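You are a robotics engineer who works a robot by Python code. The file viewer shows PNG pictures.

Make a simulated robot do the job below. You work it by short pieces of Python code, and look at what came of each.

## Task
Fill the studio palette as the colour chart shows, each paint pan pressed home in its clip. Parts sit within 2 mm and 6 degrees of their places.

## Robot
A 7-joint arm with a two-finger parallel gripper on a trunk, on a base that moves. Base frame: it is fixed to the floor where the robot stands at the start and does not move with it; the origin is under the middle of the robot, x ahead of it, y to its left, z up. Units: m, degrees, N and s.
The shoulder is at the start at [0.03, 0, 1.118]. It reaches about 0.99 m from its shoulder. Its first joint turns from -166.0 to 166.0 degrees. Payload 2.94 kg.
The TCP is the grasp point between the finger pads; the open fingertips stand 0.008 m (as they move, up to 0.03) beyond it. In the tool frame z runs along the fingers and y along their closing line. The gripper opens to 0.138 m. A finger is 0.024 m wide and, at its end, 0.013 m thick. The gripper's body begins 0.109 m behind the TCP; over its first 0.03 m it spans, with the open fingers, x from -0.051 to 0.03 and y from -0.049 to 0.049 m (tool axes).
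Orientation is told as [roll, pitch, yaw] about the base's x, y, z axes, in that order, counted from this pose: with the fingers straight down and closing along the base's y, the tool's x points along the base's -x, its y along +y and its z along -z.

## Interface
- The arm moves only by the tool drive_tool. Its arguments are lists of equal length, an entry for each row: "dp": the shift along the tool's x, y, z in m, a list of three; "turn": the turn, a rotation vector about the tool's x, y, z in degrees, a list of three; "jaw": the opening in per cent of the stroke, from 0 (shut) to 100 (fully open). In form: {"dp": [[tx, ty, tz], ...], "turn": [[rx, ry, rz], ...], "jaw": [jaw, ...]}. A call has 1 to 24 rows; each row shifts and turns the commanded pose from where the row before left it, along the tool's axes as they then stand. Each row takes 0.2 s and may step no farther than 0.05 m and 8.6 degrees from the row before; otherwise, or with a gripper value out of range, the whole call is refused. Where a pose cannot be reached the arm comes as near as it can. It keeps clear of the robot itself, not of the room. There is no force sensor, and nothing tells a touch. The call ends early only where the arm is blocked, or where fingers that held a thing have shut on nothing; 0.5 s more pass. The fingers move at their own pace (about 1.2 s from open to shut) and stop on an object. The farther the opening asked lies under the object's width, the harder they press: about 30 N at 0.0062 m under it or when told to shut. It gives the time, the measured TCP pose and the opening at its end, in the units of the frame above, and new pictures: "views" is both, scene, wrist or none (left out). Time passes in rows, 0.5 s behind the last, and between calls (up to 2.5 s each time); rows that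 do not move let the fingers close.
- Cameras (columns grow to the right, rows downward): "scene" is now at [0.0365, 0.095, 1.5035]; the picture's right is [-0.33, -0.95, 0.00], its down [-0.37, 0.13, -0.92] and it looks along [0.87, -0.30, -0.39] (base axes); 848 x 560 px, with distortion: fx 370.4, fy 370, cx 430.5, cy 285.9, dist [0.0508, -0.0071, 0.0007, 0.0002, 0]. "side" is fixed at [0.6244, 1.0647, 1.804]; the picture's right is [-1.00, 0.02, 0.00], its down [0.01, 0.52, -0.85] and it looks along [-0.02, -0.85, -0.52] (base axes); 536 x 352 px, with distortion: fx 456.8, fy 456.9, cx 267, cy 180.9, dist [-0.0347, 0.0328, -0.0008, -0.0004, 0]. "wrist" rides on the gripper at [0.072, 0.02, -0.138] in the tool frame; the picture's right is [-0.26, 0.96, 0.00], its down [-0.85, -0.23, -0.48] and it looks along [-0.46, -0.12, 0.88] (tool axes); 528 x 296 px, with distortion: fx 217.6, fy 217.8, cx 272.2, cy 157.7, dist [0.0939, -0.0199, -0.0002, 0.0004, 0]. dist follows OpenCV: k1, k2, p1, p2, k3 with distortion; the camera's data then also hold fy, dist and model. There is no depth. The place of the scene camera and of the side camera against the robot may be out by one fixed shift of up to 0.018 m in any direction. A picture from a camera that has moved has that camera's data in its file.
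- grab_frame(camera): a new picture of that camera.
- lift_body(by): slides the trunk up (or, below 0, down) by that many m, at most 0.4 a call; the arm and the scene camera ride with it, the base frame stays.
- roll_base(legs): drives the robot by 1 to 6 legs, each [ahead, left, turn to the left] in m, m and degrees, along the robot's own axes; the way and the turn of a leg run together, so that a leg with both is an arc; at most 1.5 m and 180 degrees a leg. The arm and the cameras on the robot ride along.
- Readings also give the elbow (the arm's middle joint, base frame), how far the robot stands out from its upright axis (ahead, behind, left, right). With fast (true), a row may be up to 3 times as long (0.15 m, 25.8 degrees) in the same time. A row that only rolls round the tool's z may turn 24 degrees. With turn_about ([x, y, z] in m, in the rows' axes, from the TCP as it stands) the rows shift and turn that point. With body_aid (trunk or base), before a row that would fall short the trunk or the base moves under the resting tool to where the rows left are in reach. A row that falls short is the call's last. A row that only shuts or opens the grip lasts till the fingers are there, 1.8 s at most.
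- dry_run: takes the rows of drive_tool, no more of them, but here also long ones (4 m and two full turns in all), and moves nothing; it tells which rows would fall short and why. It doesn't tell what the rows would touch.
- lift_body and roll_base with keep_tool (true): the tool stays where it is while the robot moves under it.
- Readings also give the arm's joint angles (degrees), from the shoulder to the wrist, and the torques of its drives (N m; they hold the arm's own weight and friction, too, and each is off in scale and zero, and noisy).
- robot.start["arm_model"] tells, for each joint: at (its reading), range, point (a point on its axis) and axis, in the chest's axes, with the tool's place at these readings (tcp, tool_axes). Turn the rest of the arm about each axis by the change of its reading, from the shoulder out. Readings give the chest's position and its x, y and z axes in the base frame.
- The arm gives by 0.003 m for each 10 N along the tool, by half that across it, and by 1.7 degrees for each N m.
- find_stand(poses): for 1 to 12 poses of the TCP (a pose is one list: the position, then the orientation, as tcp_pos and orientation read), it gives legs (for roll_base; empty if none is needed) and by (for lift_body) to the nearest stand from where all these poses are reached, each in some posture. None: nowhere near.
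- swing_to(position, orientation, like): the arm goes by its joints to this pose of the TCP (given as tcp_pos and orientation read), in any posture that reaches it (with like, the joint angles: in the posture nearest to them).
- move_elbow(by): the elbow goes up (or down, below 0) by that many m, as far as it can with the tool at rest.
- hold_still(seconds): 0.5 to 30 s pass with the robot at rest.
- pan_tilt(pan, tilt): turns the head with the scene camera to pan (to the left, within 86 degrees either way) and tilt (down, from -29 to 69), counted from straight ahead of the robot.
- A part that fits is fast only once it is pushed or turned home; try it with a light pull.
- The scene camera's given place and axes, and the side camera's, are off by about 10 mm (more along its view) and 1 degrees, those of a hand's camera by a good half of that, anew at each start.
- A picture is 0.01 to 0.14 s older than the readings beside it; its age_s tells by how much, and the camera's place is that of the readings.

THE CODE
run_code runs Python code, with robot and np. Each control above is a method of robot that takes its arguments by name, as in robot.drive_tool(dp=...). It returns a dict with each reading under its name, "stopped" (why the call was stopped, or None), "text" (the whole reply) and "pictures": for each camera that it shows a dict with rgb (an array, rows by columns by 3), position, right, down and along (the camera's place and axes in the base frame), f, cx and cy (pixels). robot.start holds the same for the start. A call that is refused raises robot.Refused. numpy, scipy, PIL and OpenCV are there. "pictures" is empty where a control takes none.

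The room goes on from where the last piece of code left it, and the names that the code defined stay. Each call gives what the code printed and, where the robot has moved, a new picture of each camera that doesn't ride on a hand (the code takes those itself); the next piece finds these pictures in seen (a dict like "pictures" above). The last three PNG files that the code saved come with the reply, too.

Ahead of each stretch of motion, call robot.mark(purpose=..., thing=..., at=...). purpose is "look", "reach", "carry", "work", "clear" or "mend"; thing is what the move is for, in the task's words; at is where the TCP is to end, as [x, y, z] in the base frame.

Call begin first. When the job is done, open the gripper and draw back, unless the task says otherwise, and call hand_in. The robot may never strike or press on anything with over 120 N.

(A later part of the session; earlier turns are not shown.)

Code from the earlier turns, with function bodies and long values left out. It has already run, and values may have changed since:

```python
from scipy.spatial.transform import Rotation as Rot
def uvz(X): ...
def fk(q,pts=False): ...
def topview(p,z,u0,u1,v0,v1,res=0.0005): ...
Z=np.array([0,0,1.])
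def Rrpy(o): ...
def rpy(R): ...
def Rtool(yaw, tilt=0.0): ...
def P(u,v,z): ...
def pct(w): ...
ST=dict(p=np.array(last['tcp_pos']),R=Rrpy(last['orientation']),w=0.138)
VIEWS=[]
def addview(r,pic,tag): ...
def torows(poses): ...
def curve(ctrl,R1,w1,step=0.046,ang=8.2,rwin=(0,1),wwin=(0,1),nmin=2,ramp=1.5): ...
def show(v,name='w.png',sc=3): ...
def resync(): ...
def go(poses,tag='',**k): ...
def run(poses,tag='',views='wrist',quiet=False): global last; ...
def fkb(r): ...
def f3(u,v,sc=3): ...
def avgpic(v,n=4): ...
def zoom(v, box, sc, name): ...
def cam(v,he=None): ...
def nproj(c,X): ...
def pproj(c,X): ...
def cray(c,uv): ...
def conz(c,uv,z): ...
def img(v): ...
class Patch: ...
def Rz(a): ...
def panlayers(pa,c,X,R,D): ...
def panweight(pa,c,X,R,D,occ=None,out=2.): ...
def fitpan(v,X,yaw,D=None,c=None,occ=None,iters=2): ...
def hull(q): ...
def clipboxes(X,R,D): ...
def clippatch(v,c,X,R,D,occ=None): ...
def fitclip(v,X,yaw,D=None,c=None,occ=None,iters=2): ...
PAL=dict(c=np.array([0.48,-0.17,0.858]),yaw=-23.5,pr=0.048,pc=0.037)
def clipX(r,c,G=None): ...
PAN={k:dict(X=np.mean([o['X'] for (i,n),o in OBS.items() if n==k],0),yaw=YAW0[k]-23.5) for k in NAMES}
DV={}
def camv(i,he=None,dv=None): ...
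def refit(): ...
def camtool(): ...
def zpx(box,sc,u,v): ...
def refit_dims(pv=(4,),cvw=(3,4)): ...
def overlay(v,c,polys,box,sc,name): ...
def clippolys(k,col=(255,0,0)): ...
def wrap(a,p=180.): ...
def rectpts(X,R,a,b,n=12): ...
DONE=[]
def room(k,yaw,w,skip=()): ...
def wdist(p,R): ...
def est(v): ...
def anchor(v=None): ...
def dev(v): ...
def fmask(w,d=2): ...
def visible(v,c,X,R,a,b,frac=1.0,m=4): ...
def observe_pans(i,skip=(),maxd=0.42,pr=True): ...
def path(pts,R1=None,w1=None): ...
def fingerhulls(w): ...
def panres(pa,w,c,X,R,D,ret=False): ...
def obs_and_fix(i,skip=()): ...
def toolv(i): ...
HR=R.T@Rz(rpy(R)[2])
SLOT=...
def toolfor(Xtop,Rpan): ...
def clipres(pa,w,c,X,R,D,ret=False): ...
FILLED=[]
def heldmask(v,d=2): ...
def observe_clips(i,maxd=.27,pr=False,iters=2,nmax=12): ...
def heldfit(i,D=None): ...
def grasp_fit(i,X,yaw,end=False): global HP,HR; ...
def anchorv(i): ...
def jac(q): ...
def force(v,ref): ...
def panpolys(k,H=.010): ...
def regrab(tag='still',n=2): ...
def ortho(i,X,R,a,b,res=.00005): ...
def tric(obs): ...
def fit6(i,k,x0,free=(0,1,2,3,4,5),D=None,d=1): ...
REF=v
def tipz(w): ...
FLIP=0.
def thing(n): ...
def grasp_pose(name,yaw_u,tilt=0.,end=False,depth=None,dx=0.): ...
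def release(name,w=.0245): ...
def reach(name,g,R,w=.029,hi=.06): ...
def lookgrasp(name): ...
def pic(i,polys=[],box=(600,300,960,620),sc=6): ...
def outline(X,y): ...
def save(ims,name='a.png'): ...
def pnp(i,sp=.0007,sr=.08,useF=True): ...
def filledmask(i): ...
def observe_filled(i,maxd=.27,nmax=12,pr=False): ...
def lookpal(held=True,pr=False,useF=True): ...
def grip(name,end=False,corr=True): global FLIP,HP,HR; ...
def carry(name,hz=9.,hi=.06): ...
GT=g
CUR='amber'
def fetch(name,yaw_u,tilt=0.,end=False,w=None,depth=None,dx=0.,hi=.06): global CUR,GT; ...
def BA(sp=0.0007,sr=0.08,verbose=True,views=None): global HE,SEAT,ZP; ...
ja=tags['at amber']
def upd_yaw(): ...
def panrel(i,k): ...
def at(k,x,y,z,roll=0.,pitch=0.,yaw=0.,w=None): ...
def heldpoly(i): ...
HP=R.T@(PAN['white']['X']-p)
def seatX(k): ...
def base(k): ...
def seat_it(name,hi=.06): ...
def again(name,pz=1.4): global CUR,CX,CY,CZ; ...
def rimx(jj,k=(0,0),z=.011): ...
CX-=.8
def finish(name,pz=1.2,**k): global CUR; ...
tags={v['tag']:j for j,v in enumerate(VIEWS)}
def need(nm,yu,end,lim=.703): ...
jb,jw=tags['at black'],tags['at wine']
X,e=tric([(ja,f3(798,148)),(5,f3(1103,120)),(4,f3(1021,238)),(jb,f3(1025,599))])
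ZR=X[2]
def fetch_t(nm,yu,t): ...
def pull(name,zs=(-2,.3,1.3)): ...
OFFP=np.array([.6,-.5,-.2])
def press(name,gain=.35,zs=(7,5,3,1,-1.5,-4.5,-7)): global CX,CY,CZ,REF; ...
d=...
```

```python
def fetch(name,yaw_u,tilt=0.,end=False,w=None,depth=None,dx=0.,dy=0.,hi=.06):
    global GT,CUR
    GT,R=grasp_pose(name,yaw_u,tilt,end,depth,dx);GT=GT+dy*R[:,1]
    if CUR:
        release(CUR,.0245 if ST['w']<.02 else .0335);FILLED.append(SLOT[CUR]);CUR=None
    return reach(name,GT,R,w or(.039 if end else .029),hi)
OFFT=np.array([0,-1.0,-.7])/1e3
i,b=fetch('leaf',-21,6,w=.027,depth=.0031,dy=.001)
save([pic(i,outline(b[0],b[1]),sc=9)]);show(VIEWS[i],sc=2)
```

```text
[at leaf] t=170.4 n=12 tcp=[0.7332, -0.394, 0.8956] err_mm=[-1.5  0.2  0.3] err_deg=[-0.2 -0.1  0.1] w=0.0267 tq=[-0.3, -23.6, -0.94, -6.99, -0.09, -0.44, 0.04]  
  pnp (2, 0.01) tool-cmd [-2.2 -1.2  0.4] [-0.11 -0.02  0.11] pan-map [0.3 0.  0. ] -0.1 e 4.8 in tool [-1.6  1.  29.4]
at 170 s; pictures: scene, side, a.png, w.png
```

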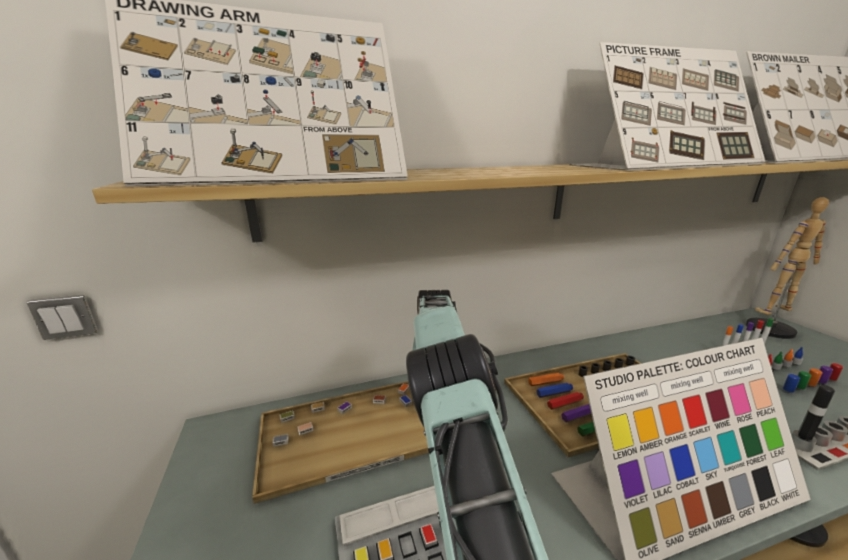

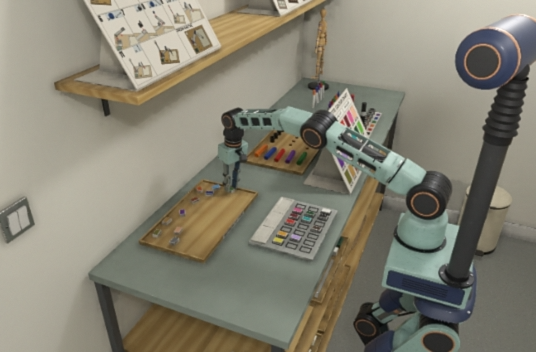

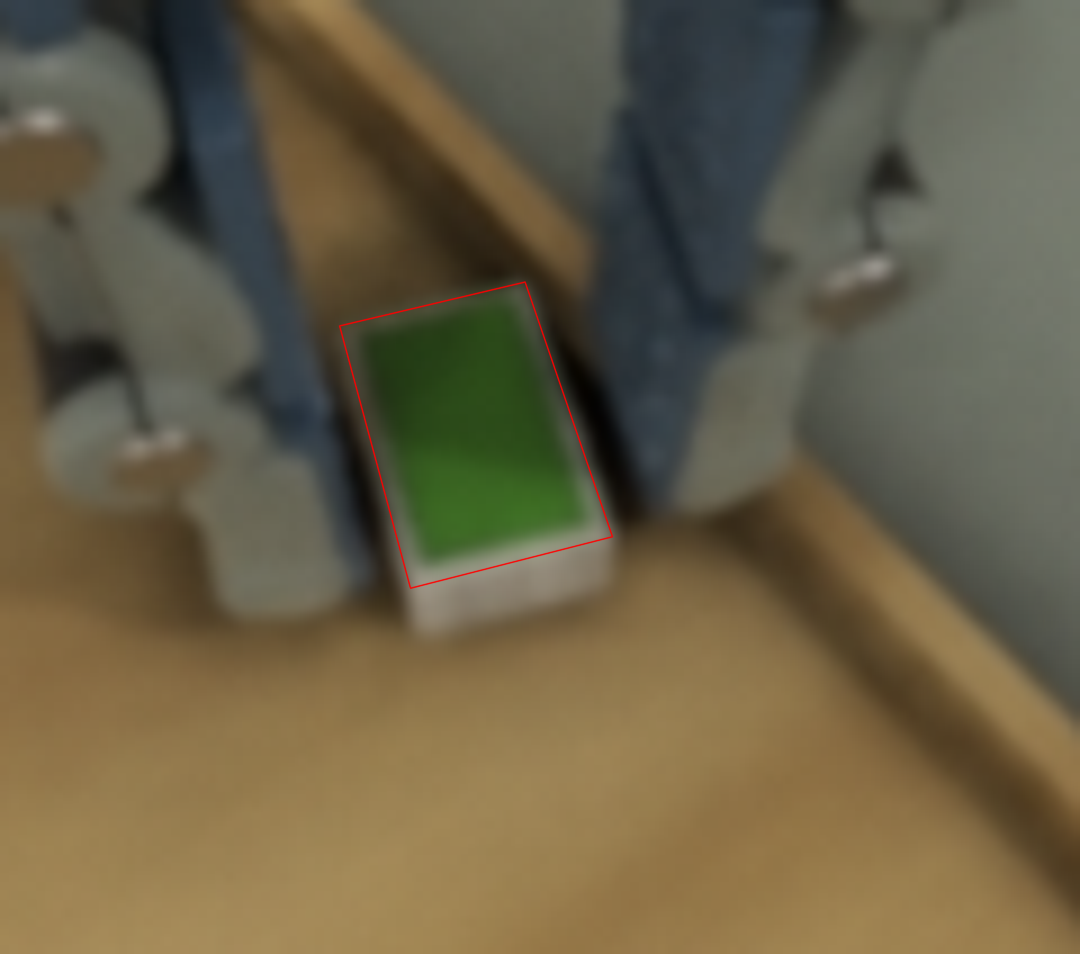

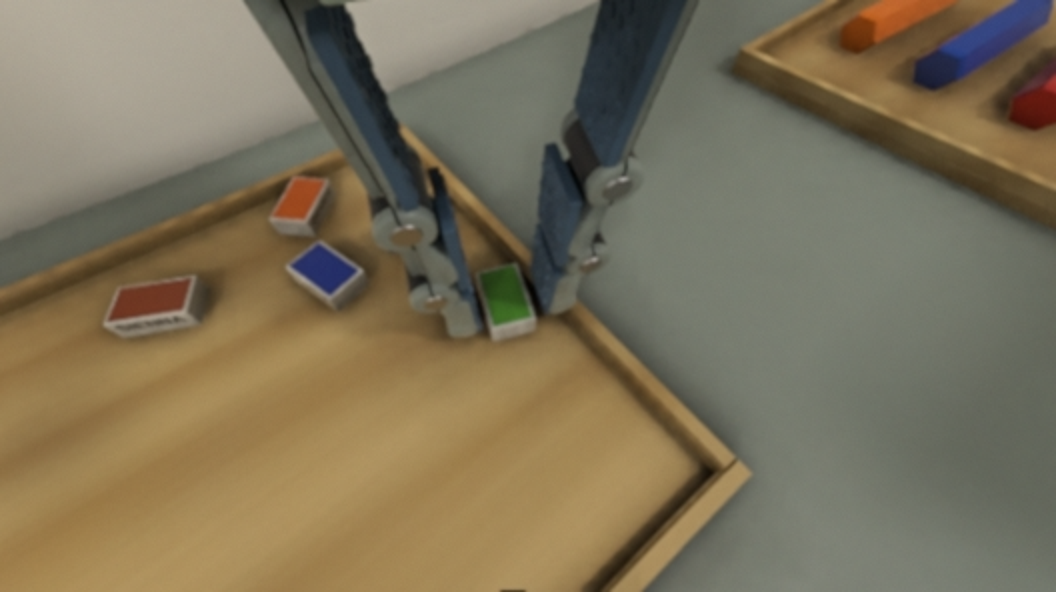

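```python
def depth_of(): 
    c=np.array([[.012,0,.030],[-.012,0,.030]]);q=(c-HP)@HR;return (q*1e3).round(1)
def grip(name,end=False,extra=None,gain=.7):
    global HP,HR,FLIP
    i=len(VIEWS)-1;X,y,e=VIEWS[i]['pan'];p,R=toolv(i)
    assert e<11 and np.linalg.norm(X-PAN[name]['X'])<.004,'pan not where expected'
    d=(X-PAN[name]['X'])+GT-p;ax=np.cross(R[:,1],Z);d=gain*((d@ax)*ax+(d@Z)*Z)
    if extra is not None: d=d+extra
    wg=(.030 if end else .019)-.0065
    rows=[(ST['p'],ST['R'],wg)]
    if np.linalg.norm(d)>.0006 or (end and abs(d[2])>.0003): rows=[(ST['p']+d,ST['R'],min(ST['w'],wg+.012)),(ST['p']+d,ST['R'],wg)]
    v=go(rows,'grip '+name,quiet=True);avgpic(v,2);v['occ']=fmask(v['w']);j=len(VIEWS)-1
    if name not in DONE: DONE.append(name)
    n=obs_and_fix(j)
    if len(rows)==1 and (n==0 or n[0]<3):
        c0=camv(i);c1=cam(v);DV[j]=np.r_[c0[0]-c1[0],Rot.from_matrix(c0[1]@c1[1].T).as_rotvec()]
    print('  grip w',v['w'],n,'corr',(d*1e3).round(1),len(rows),v['tq'],'tool-cmd',((toolv(j)[0]-v['cp'])*1e3).round(1),'tool-read',((toolv(j)[0]-v['p'])*1e3).round(1))
    assert abs(v['w']-(.030 if end else .019))<.0012,'width'
    grasp_fit(j,X,y,end);FLIP=0.;HP[1]=0;print('  tip corners in pan frame',depth_of().tolist());return j
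j=grip('leaf',extra=.0015*ST['R'][:,1]-.0005*Z);save([pic(j,heldpoly(j),sc=9)])
```

```text
grip w 0.0193 (2, 0.03) corr [ 1.9  0.3 -1.3] 2 [  0.03 -23.14  -0.97  -7.39  -0.06  -0.29   0.04] tool-cmd [-2.2 -1.7  0.4] tool-read [-0.6 -1.2 -0.8]
  in hand [-0.55  0.05 27.99] yaw off 0.2 e 4.3 moved 0.35
  tip corners in pan frame [[-12.3, -0.0, -3.4], [11.6, -0.0, -0.8]]
at 172 s; pictures: scene, side, a.png
```

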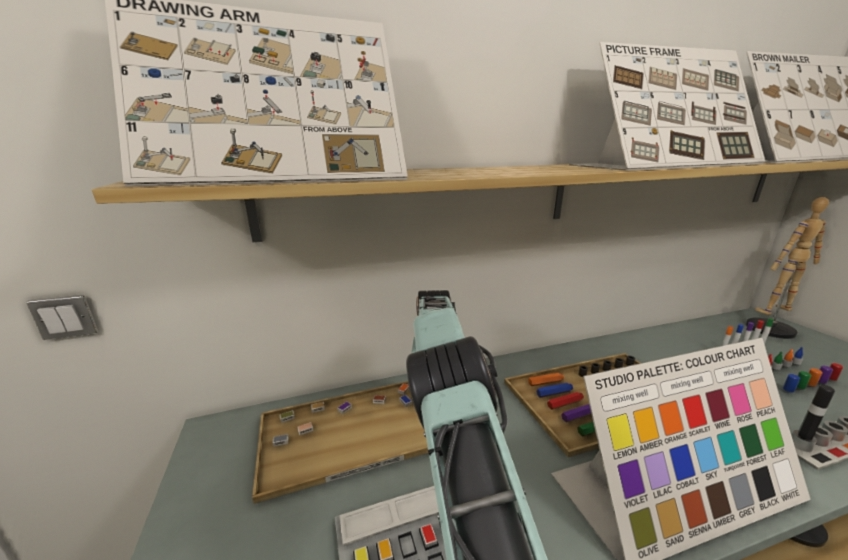

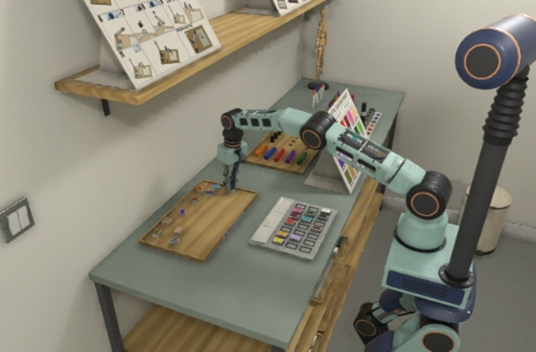

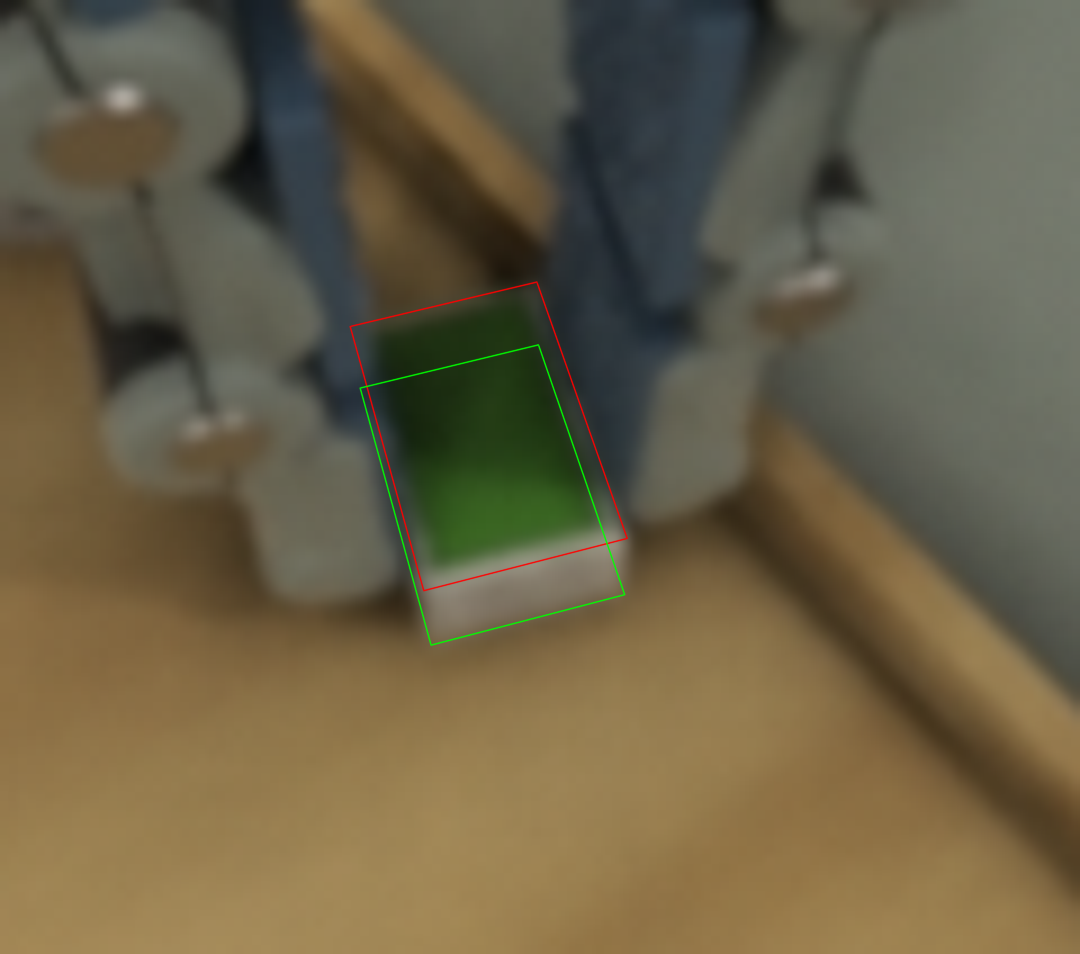

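```python
def place(name,end=False,hi=.06,**k):
    a=len(VIEWS)-1;b=carry(name,hi=hi);v=VIEWS[b];save([pic(a,sc=5),pic(b,heldpoly(b),sc=5)])
    assert abs(v['w']-(.03 if end else .019))<.001 and np.linalg.norm(v['held'][0])<.0008 and np.abs(v['off']).max()<3,'check hover'
    d=finish(name,**k);save([pic(a,sc=4),pic(b,heldpoly(b),sc=4),pic(d,sc=4)]);return d
d=place('leaf');show(VIEWS[d],sc=2)
```

```text
hover w 0.0193 (10, 0.1) [-0.63 -1.42  9.22] [-0.5   0.   -0.06] off [-0.03 -1.92  0.02] held [0.11 0.4  0.  ] -0.6 5.4
  press (10, 0.09) [-0.15 -0.18 -0.1 ] [-0.26 -0.15 -0.03] [-2.6  2.9 19. ] 5.11 cmd [-0.38  0.85  0.12]
  pull (10, 0.1) [-0.17 -0.21 -0.02] [-0.29  0.08 -0.04] [-1.5  0.6 -3. ] 5.18
leaf holds; t 177.1
at 177 s; pictures: scene, side, a.png, w.png
```

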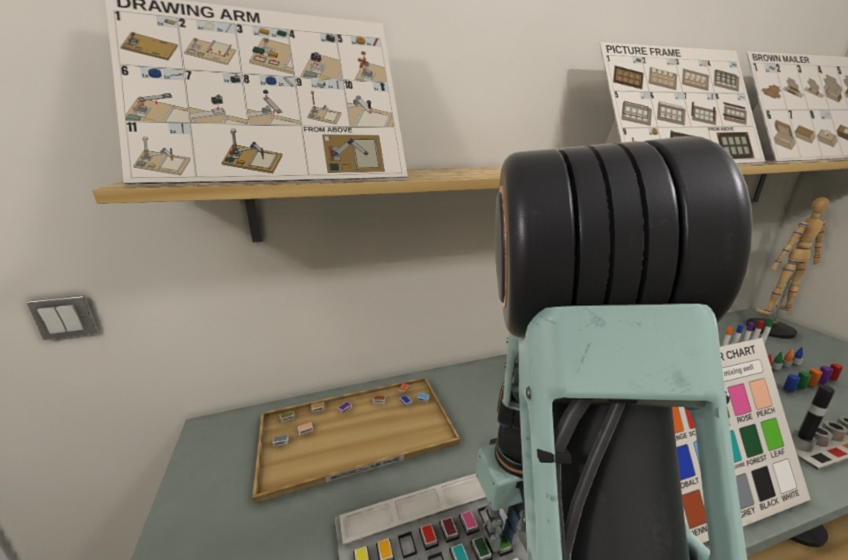

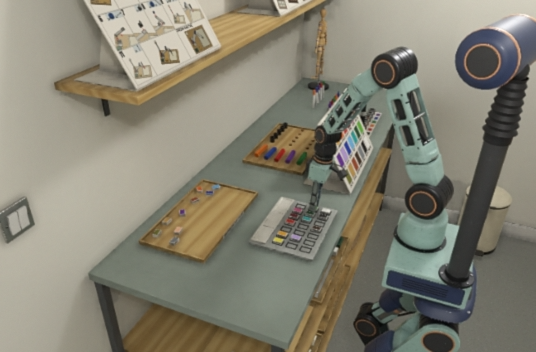

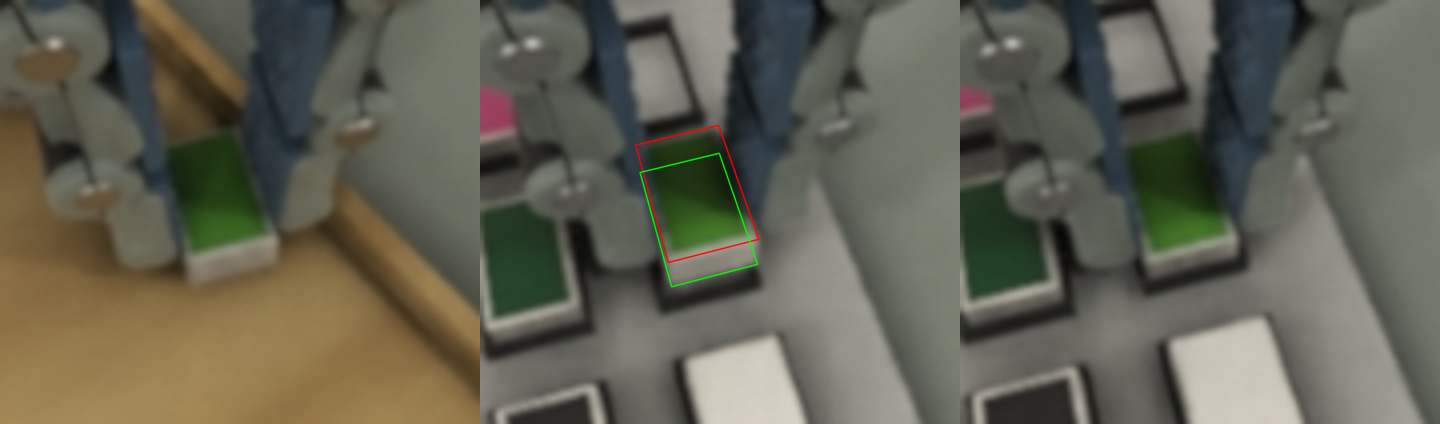

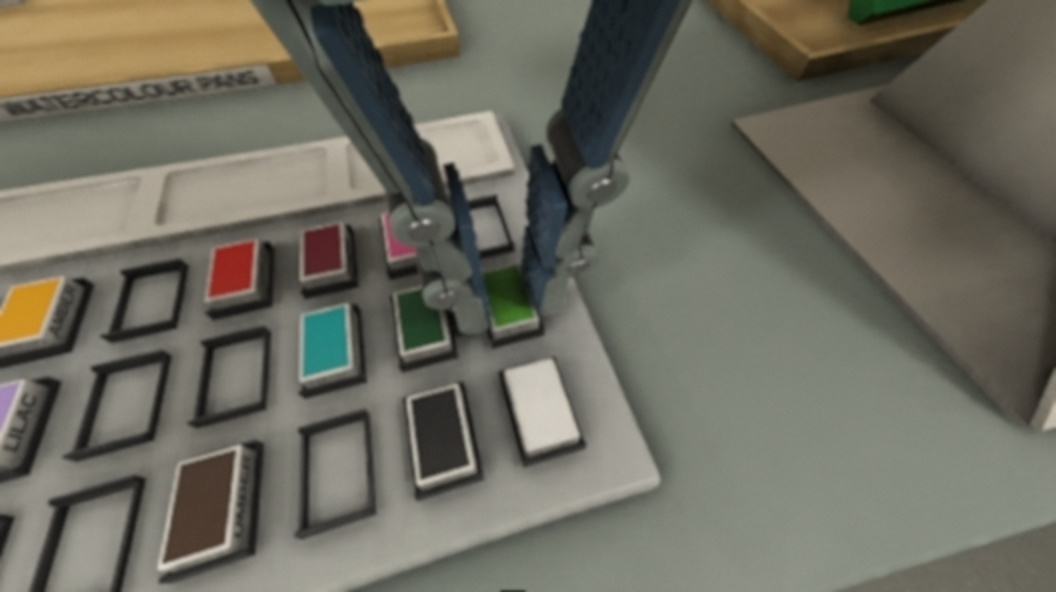

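```python
PLAN=dict(sky=(-36,18,True,.004,.006),cobalt=(16,17,False,.007,.004),orange=(-44.6,33,False,.0075,.006),sienna=(-26,21,True,.004,.007),violet=(33,22,True,.004,.007),peach=(9,13,True,.004,.004),grey=(-4,13,True,.004,.004),sand=(1,25,True,.004,.007),olive=(9,26,True,.004,.007))
def trial(nm,flip):
    yu,t,end,dep,dx=PLAN[nm];g,R=grasp_pose(nm,yu,t,end,dep,dx);hp=R.T@(PAN[nm]['X']-g)
    yt=np.degrees(np.arctan2(R[1,1],R[0,1]))-(0 if end else 90);hr=R.T@Rz(yt);Rs=Rz(PAL['yaw']+flip)@hr.T;ps=base(SLOT[nm])+.011*Z-Rs@hp
    rows=[(ST['p']+.04*Z,ST['R'],.03),(g+.035*Z,R,.03),(g,R,.03),(g+.035*Z,R,.03),(ps+.05*Z,Rs,.03),(ps-.007*Z,Rs,.03)]
    return round(wdist(g,R),3),round(wdist(ps,Rs),3),robot.dry_run(**torows(rows))['text'][:230]
for nm in PLAN:
    for fl in(0,180): print(nm,fl,*trial(nm,fl))
```

```text
sky 0 0.699 0.377 every row is in reach
sky 180 0.699 0.399 every row is in reach
cobalt 0 0.695 0.292 every row is in reach
cobalt 180 0.695 0.459 every row is in reach
orange 0 0.698 0.262 would fall short: row 6 (row 6: joint 4 at its end (1 is at the shoulder); short by 0.039 m and 0.0 degrees; the last pose is in reach with the trunk moved by 0.05 m; with body_aid the robot looks for a place from which the rows a
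orange 180 0.698 0.579 every row is in reach
sienna 0 0.701 0.34 every row is in reach
sienna 180 0.701 0.347 every row is in reach
violet 0 0.701 0.411 every row is in reach
violet 180 0.701 0.377 every row is in reach
peach 0 0.698 0.433 every row is in reach
peach 180 0.698 0.478 every row is in reach
grey 0 0.696 0.33 every row is in reach
grey 180 0.696 0.362 every row is in reach
sand 0 0.701 0.359 every row is in reach
sand 180 0.701 0.341 every row is in reach
olive 0 0.7 0.378 every row is in reach
olive 180 0.7 0.333 every row is in reach
at 177 s; pictures: scene, side
```

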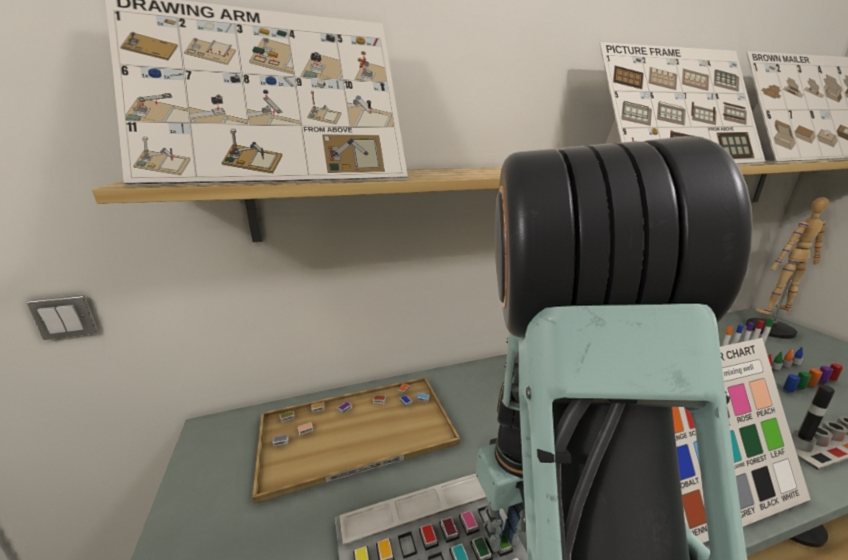

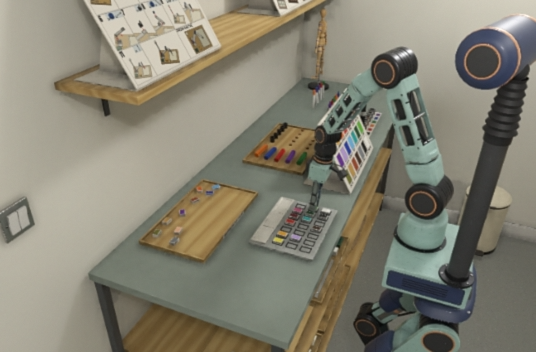

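```python
def fetchp(nm,**k):
    yu,t,end,dep,dx=PLAN[nm];return fetch(nm,yu,t,end,depth=dep,dx=dx,**k)
OFFT=np.array([-1.2,-1.1,-.2])/1e3
i,b=fetchp('sky',w=.039)
save([pic(i,outline(b[0],b[1]),sc=9)]);show(VIEWS[i],sc=2)
```

```text
[at sky] t=180.9 n=14 tcp=[0.7932, -0.4087, 0.8948] err_mm=[-0.5 -0.2 -0.2] err_deg=[-0.4  0.1 -0.1] w=0.039 tq=[-0.4, -24.62, -1.35, -7.32, -0.2, -0.77, 0.03]  
  pnp (2, 0.02) tool-cmd [-2.2 -1.5 -1.3] [-0.43  0.15 -0.03] pan-map [ 0.2 -0.4  0. ] -0.8 e 6.1 in tool [ 4.8  1.2 26.9]
at 181 s; pictures: scene, side, a.png, w.png
```

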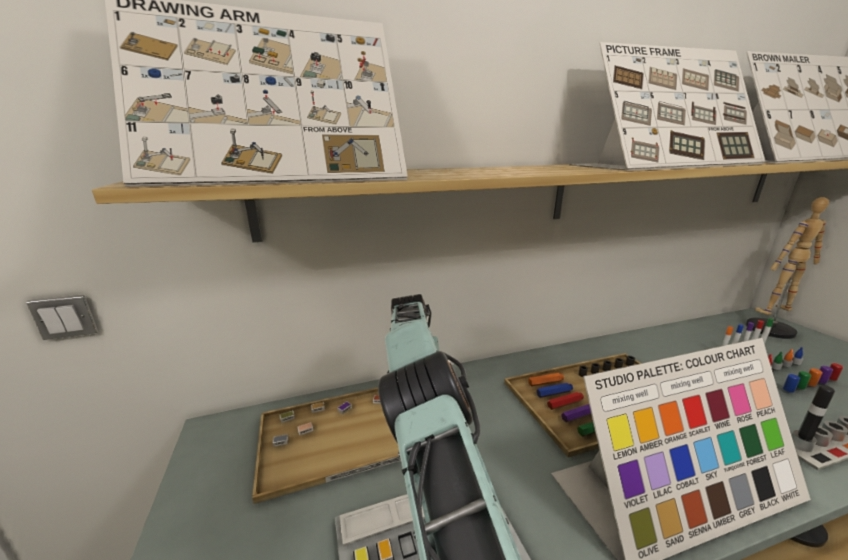

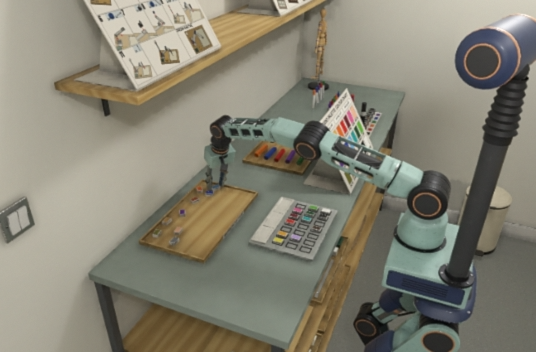

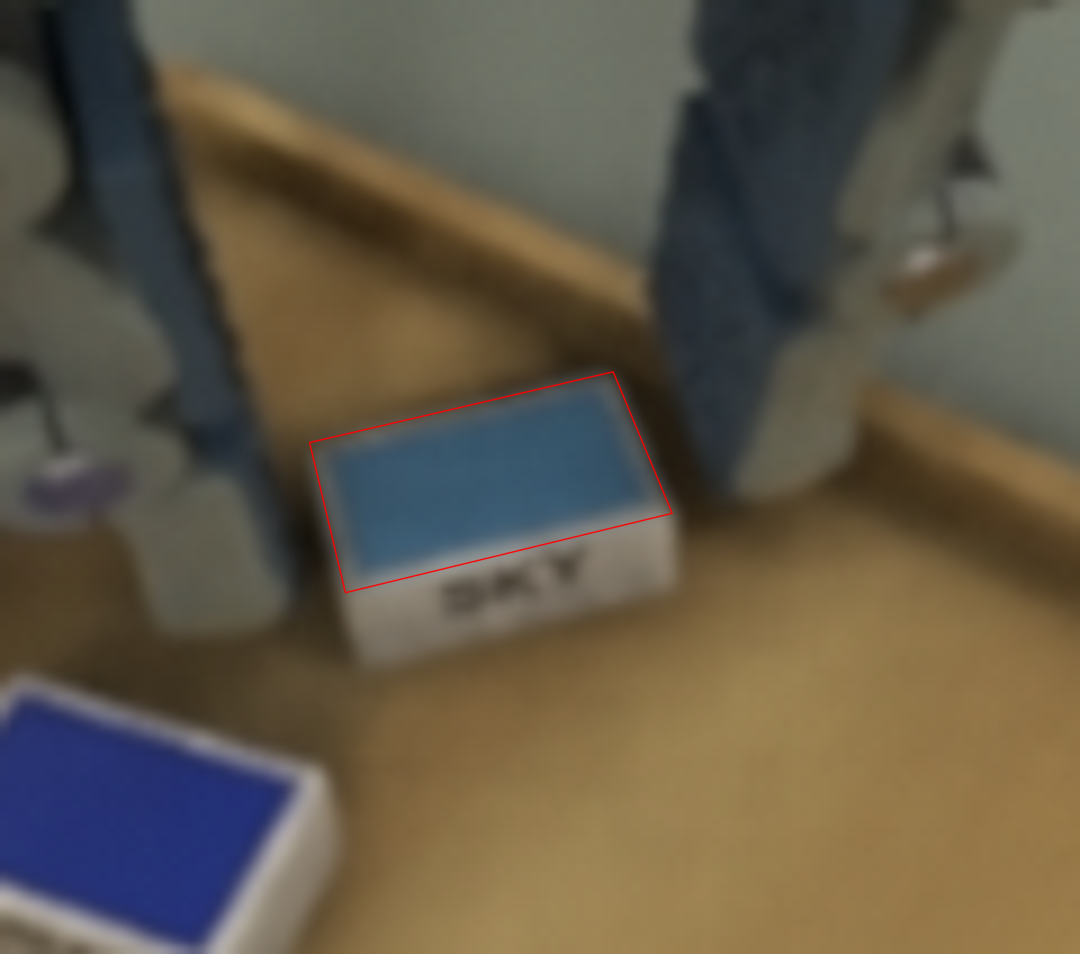

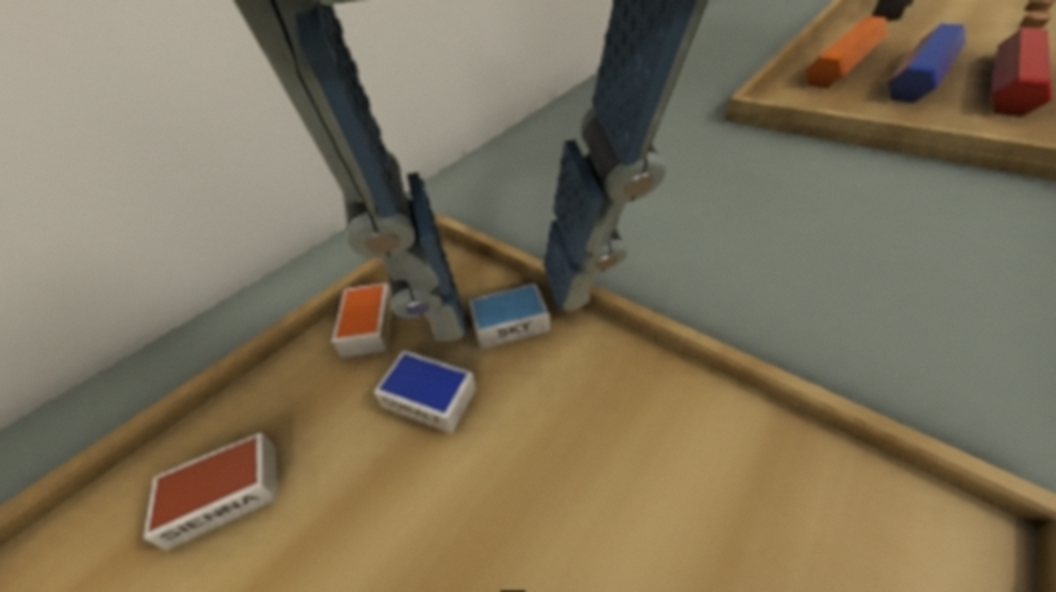

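```python
j=grip('sky',True,gain=.9);b=carry('sky');save([pic(j,heldpoly(j)),pic(b,heldpoly(b))]);show(VIEWS[b])
```

```text
grip w 0.0301 (2, 0.04) corr [ 0.3 -0.5  1. ] 2 [  0.   -24.11  -0.92  -6.98  -0.2   -0.73   0.02] tool-cmd [-1.8 -1.1 -0.7] tool-read [-1.1 -0.9 -0.2]
  in hand [ 5.28  0.52 28.56] yaw off -0.9 e 4.2 moved 0.52
  tip corners in pan frame [[-0.0, 5.9, -3.5], [0.0, -16.9, 4.1]]
  hover w 0.0301 (5, 0.33) [1.5  1.73 8.13] [-0.36  0.18 -0.08] off [ 2.1   1.23 -1.07] held [0.84 0.57 0.  ] 1.4 6.7
at 185 s; pictures: scene, side, a.png, w.png
```

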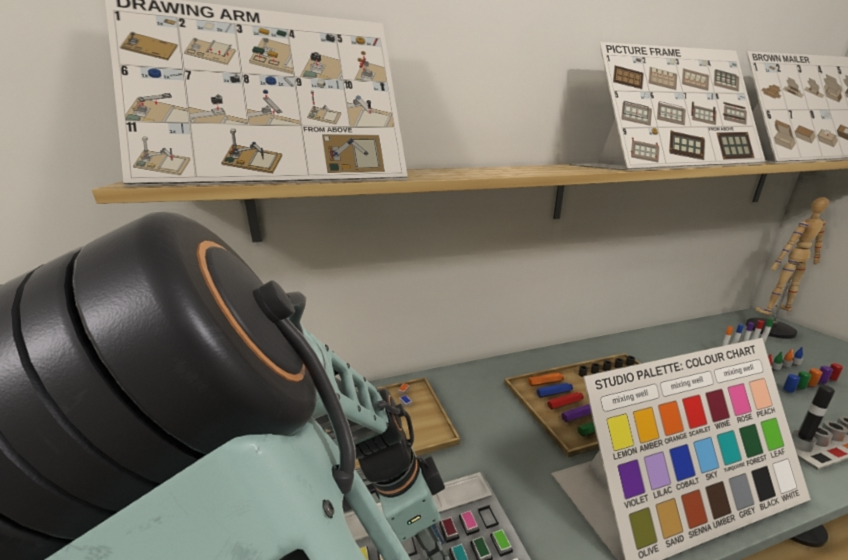

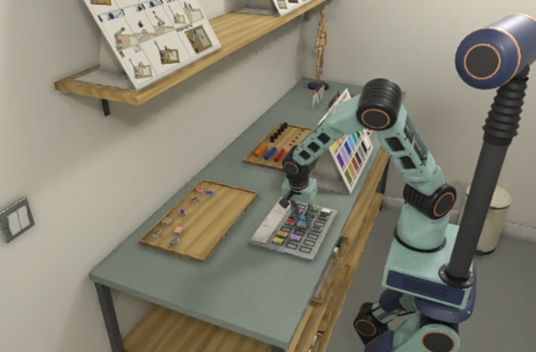

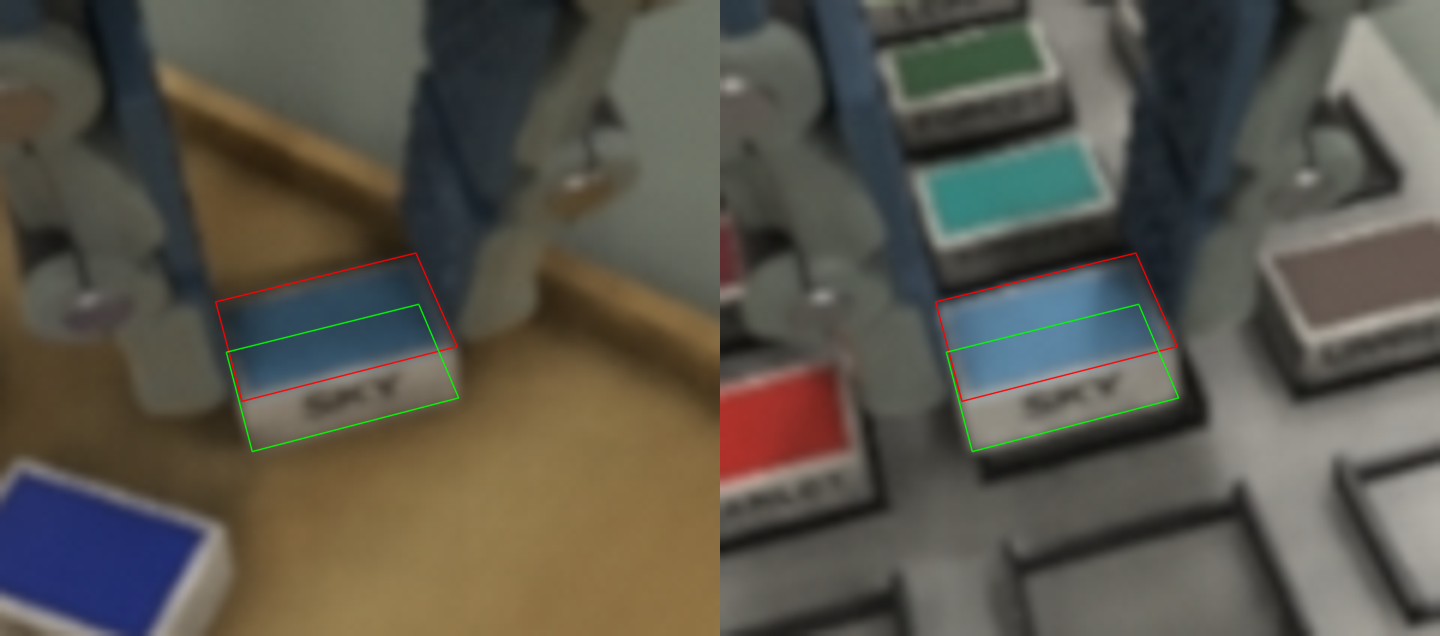

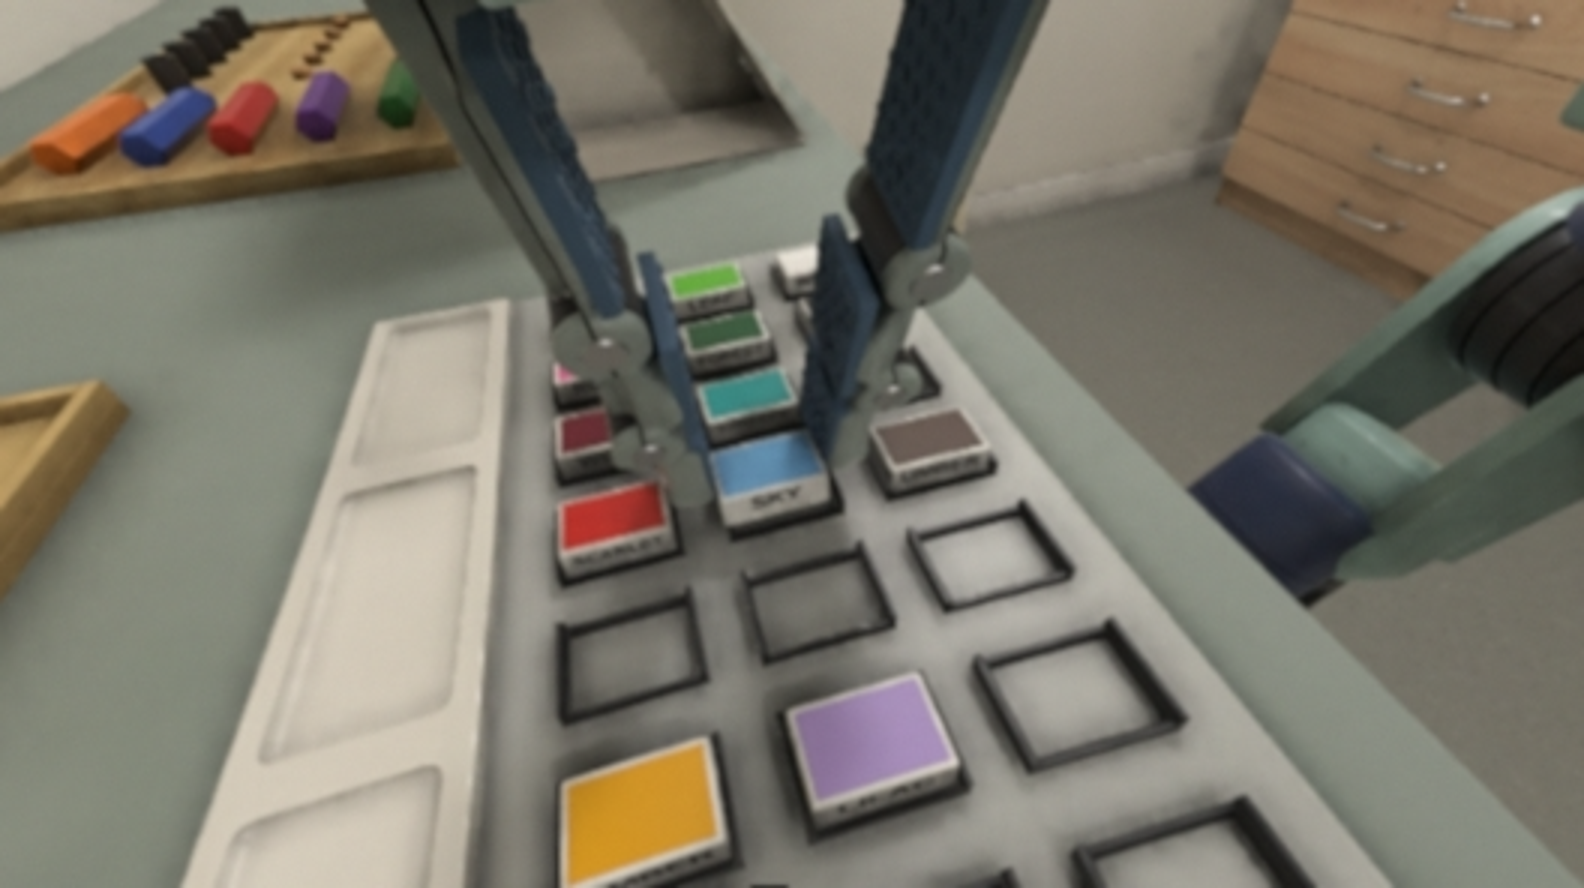

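```python
import inspect
print(HP,HR)
for j,v in enumerate(VIEWS):
    if 'off' in v or 'e' in v: print(j,v.get('tag'),np.round(v.get('off',[0]),2),np.round(v.get('e',[0]),2))
save([pic(len(VIEWS)-1,heldpoly(len(VIEWS)-1),sc=5)])
```

```text
[0.0053 0.     0.0286] [[-0.0019  0.9494 -0.3141]
 [ 1.      0.     -0.0061]
 [-0.0058 -0.3141 -0.9494]]
49 hover amber [ 0.33 -1.    0.49] [0]
50 press amber [0] [ 0.1   0.04 -0.19]
51 pull amber [0] [ 0.11  0.02 -0.22]
55 hover black [-0.21 -0.98 -0.19] [0]
56 press black [0] [ 0.69  0.16 -1.75]
57 pull black [0] [ 0.65  0.09 -1.63]
61 hover white [ 0.4   0.07 -0.96] [0]
62 press white [0] [ 0.04  0.18 -1.46]
63 pull white [0] [-0.02  0.13 -1.22]
67 hover turq [ 0.9  -0.03 -0.18] [0]
68 press turq [0] [ 0.43 -0.09 -1.09]
69 pull turq [0] [ 0.44 -0.11 -1.08]
73 hover lilac [-0.58  0.56 -1.11] [0]
74 press lilac [0] [-0.1  -0.15 -0.1 ]
75 pull lilac [0] [ 0.11 -0.6   1.52]
76 re-press lilac [0] [-0.11 -0.18 -0.2 ]
77 pull lilac [0] [0.13 0.14 0.97]
78 re-press lilac [0] [-0.15 -0.17 -0.11]
79 pull lilac [0] [-0.14 -0.19 -0.11]
83 hover wine [ 0.87 -0.8  -0.55] [0]
84 press wine [0] [ 0.03 -0.26 -0.71]
85 pull wine [0] [ 0.01 -0.27 -0.71]
89 hover rose [ 1.4  -1.25  0.31] [0]
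90 press rose [0] [ 0.01 -0.21 -1.19]
91 pull rose [0] [ 0.   -0.26 -1.3 ]
95 hover umber [ 0.39 -1.25 -1.01] [0]
96 press umber [0] [-0.2  -0.18  0.14]
97 pull umber [0] [-0.07  0.66  1.99]
98 re-press umber [0] [-0.2  -0.21  0.14]
99 pull umber [0] [-0.21 -0.22  0.15]
103 hover forest [ 0.34 -1.72 -0.21] [0]
104 press forest [0] [ 0.03 -0.16 -0.18]
105 pull forest [0] [-0.24 -0.15  0.19]
109 hover scarlet [ 0.27 -0.7  -0.96] [0]
110 press scarlet [0] [ 0.29 -0.19 -0.13]
111 pull scarlet [0] [ 0.27 -0.19  0.06]
115 hover leaf [-0.03 -1.92  0.02] [0]
116 press leaf [0] [-0.15 -0.18 -0.1 ]
117 pull leaf [0] [-0.17 -0.21 -0.02]
121 hover sky [ 2.1   1.23 -1.07] [0]
at 185 s; pictures: a.png
```

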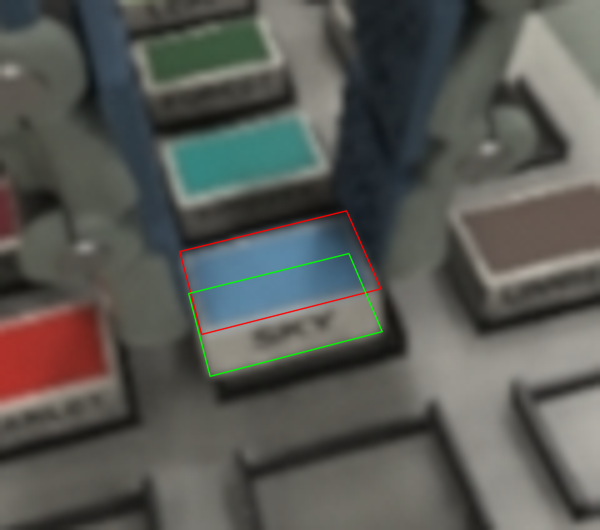

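```python
d=finish('sky',gain=.75,pz=1.15)
save([pic(d-1,heldpoly(d-1),sc=5),pic(d,heldpoly(d),sc=5)])
```

```text
press (5, 0.34) [-0.88 -0.49  0.06] [-0.21 -0.02 -0.15] [-2.6  1.1 21.7] 5.99 cmd [-1.72 -0.95  0.85]
  pull (5, 0.34) [-0.89 -0.53  0.16] [-0.24  0.15 -0.11] [ 0.4 -0.5 -1. ] 6.13
sky holds; t 187.2
at 187 s; pictures: scene, side, a.png
```

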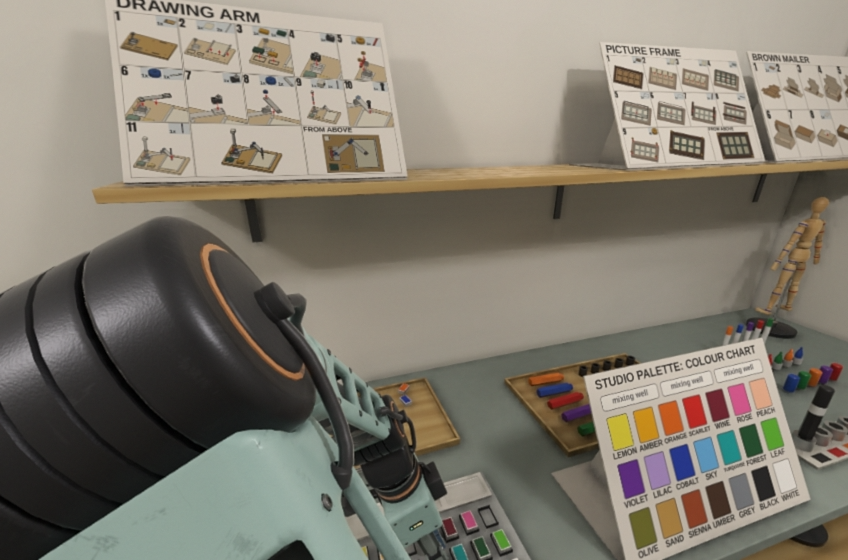

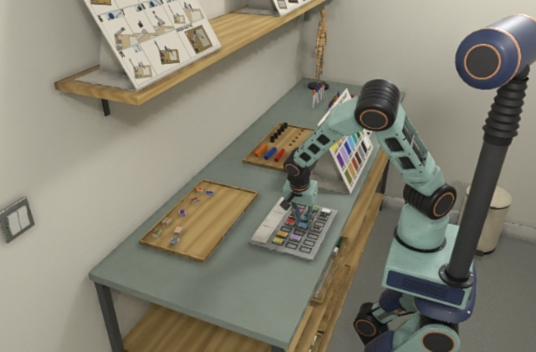

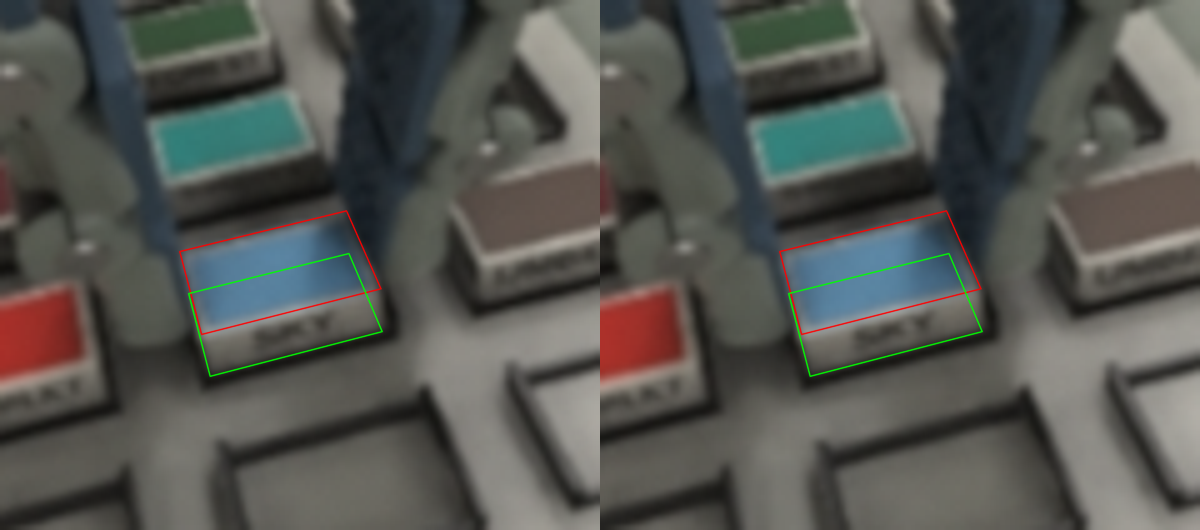

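```python
for j,v in enumerate(VIEWS):
    if j>=49 and ('off' in v or 'e' in v): 
        print(j,v.get('tag').ljust(16),'read-cmd',((v['p']-v['cp'])*1e3).round(2),'tool-cmd',((toolv(j)[0]-v['cp'])*1e3).round(2),np.round(v.get('e',[0]),2))
```

```text
49 hover amber      read-cmd [ 0.38 -0.21  0.11] tool-cmd [-0.16 -0.8   0.44] [0]
50 press amber      read-cmd [-0.   -0.02  6.47] tool-cmd [ 0.07 -0.63  6.58] [ 0.1   0.04 -0.19]
51 pull amber       read-cmd [-0.   -0.02 -1.44] tool-cmd [ 0.12 -0.36 -1.4 ] [ 0.11  0.02 -0.22]
55 hover black      read-cmd [-0.64  0.07 -0.06] tool-cmd [-0.51 -0.63  0.3 ] [0]
56 press black      read-cmd [-0.17  0.03  4.93] tool-cmd [ 0.33 -0.59  4.64] [ 0.69  0.16 -1.75]
57 pull black       read-cmd [-0.07  0.13 -1.42] tool-cmd [ 0.59 -0.33 -1.53] [ 0.65  0.09 -1.63]
61 hover white      read-cmd [ 1.03  1.99 -0.35] tool-cmd [ 0.22 -0.22 -0.61] [0]
62 press white      read-cmd [-0.61  0.88  5.23] tool-cmd [ 0.15 -0.14  4.52] [ 0.04  0.18 -1.46]
63 pull white       read-cmd [-0.61  0.78 -1.41] tool-cmd [ 0.18 -0.17 -1.89] [-0.02  0.13 -1.22]
67 hover turq       read-cmd [0.84 1.35 0.24] tool-cmd [ 0.47 -0.28  0.25] [0]
68 press turq       read-cmd [ 1.57 -0.18  5.04] tool-cmd [ 0.8  -0.67  5.32] [ 0.43 -0.09 -1.09]
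69 pull turq        read-cmd [ 1.67 -0.18 -1.97] tool-cmd [ 0.57 -0.57 -1.47] [ 0.44 -0.11 -1.08]
73 hover lilac      read-cmd [ 0.47  1.88 -0.78] tool-cmd [-0.55  0.89 -1.01] [0]
74 press lilac      read-cmd [0.3  0.36 5.31] tool-cmd [-0.23  0.09  6.29] [-0.1  -0.15 -0.1 ]
75 pull lilac       read-cmd [-0.5  -0.54 -1.29] tool-cmd [-0.19 -0.35 -0.59] [ 0.11 -0.6   1.52]
76 re-press lilac   read-cmd [-0.3   1.05  5.97] tool-cmd [-0.15 -0.38  6.35] [-0.11 -0.18 -0.2 ]
77 pull lilac       read-cmd [ 0.4   0.25 -1.33] tool-cmd [ 0.33 -0.15 -0.69] [0.13 0.14 0.97]
78 re-press lilac   read-cmd [0.35 0.2  5.6 ] tool-cmd [ 0.8  -0.67  6.48] [-0.15 -0.17 -0.11]
79 pull lilac       read-cmd [ 0.35  0.2  -2.39] tool-cmd [ 0.84 -0.66 -1.51] [-0.14 -0.19 -0.11]
83 hover wine       read-cmd [ 0.74  0.38 -0.33] tool-cmd [ 0.36 -0.87 -0.27] [0]
84 press wine       read-cmd [0.31 0.12 6.01] tool-cmd [ 0.31 -0.92  5.94] [ 0.03 -0.26 -0.71]
85 pull wine        read-cmd [ 0.31  0.02 -1.48] tool-cmd [ 0.28 -0.97 -1.56] [ 0.01 -0.27 -0.71]
89 hover rose       read-cmd [ 1.21 -0.61 -0.42] tool-cmd [ 0.59 -1.54  0.57] [0]
90 press rose       read-cmd [0.62 0.66 4.61] tool-cmd [ 0.54 -1.04  5.84] [ 0.01 -0.21 -1.19]
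91 pull rose        read-cmd [ 0.72  0.66 -2.4 ] tool-cmd [ 0.61 -1.08 -1.28] [ 0.   -0.26 -1.3 ]
95 hover umber      read-cmd [-0.1  -0.45 -2.73] tool-cmd [-0.03 -1.15 -1.01] [0]
96 press umber      read-cmd [-1.21  0.4   5.3 ] tool-cmd [-0.11 -0.87  6.58] [-0.2  -0.18  0.14]
97 pull umber       read-cmd [ 1.19  0.9  -0.24] tool-cmd [ 0.44 -0.06  0.09] [-0.07  0.66  1.99]
98 re-press umber   read-cmd [-1.35  1.2   5.88] tool-cmd [ 0.28 -0.59  7.04] [-0.2  -0.21  0.14]
99 pull umber       read-cmd [-1.25  1.1  -2.22] tool-cmd [ 0.3  -0.6  -1.04] [-0.21 -0.22  0.15]
103 hover forest     read-cmd [-0.13 -0.28  0.06] tool-cmd [-0.25 -1.48 -0.21] [0]
104 press forest     read-cmd [ 0.07 -0.8   7.15] tool-cmd [ 0.09 -1.05  6.62] [ 0.03 -0.16 -0.18]
105 pull forest      read-cmd [-0.13 -0.4  -0.36] tool-cmd [-0.08 -0.65 -0.84] [-0.24 -0.15  0.19]
109 hover scarlet    read-cmd [-1.46  0.93 -1.73] tool-cmd [-0.05 -0.62 -0.96] [0]
110 press scarlet    read-cmd [ 0.26 -0.56  6.4 ] tool-cmd [ 0.38 -0.78  6.39] [ 0.29 -0.19 -0.13]
111 pull scarlet     read-cmd [ 0.26 -0.46 -0.9 ] tool-cmd [ 0.42 -0.73 -1.02] [ 0.27 -0.19  0.06]
115 hover leaf       read-cmd [-0.31 -0.86 -0.05] tool-cmd [-0.66 -1.43  0.02] [0]
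116 press leaf       read-cmd [-0.65 -0.09  7.83] tool-cmd [-0.22 -0.83  6.76] [-0.15 -0.18 -0.1 ]
117 pull leaf        read-cmd [-0.45 -0.19 -0.15] tool-cmd [-0.1  -0.89 -1.12] [-0.17 -0.21 -0.02]
121 hover sky        read-cmd [ 0.27 -0.9  -1.56] tool-cmd [ 2.64  0.46 -1.09] [0]
122 press sky        read-cmd [-0.22 -0.03  6.39] tool-cmd [1.01 0.21 6.19] [-0.88 -0.49  0.06]
123 pull sky         read-cmd [-0.22 -0.03 -0.77] tool-cmd [ 1.1   0.16 -1.07] [-0.89 -0.53  0.16]
at 187 s; pictures: none, as the robot has not moved
```

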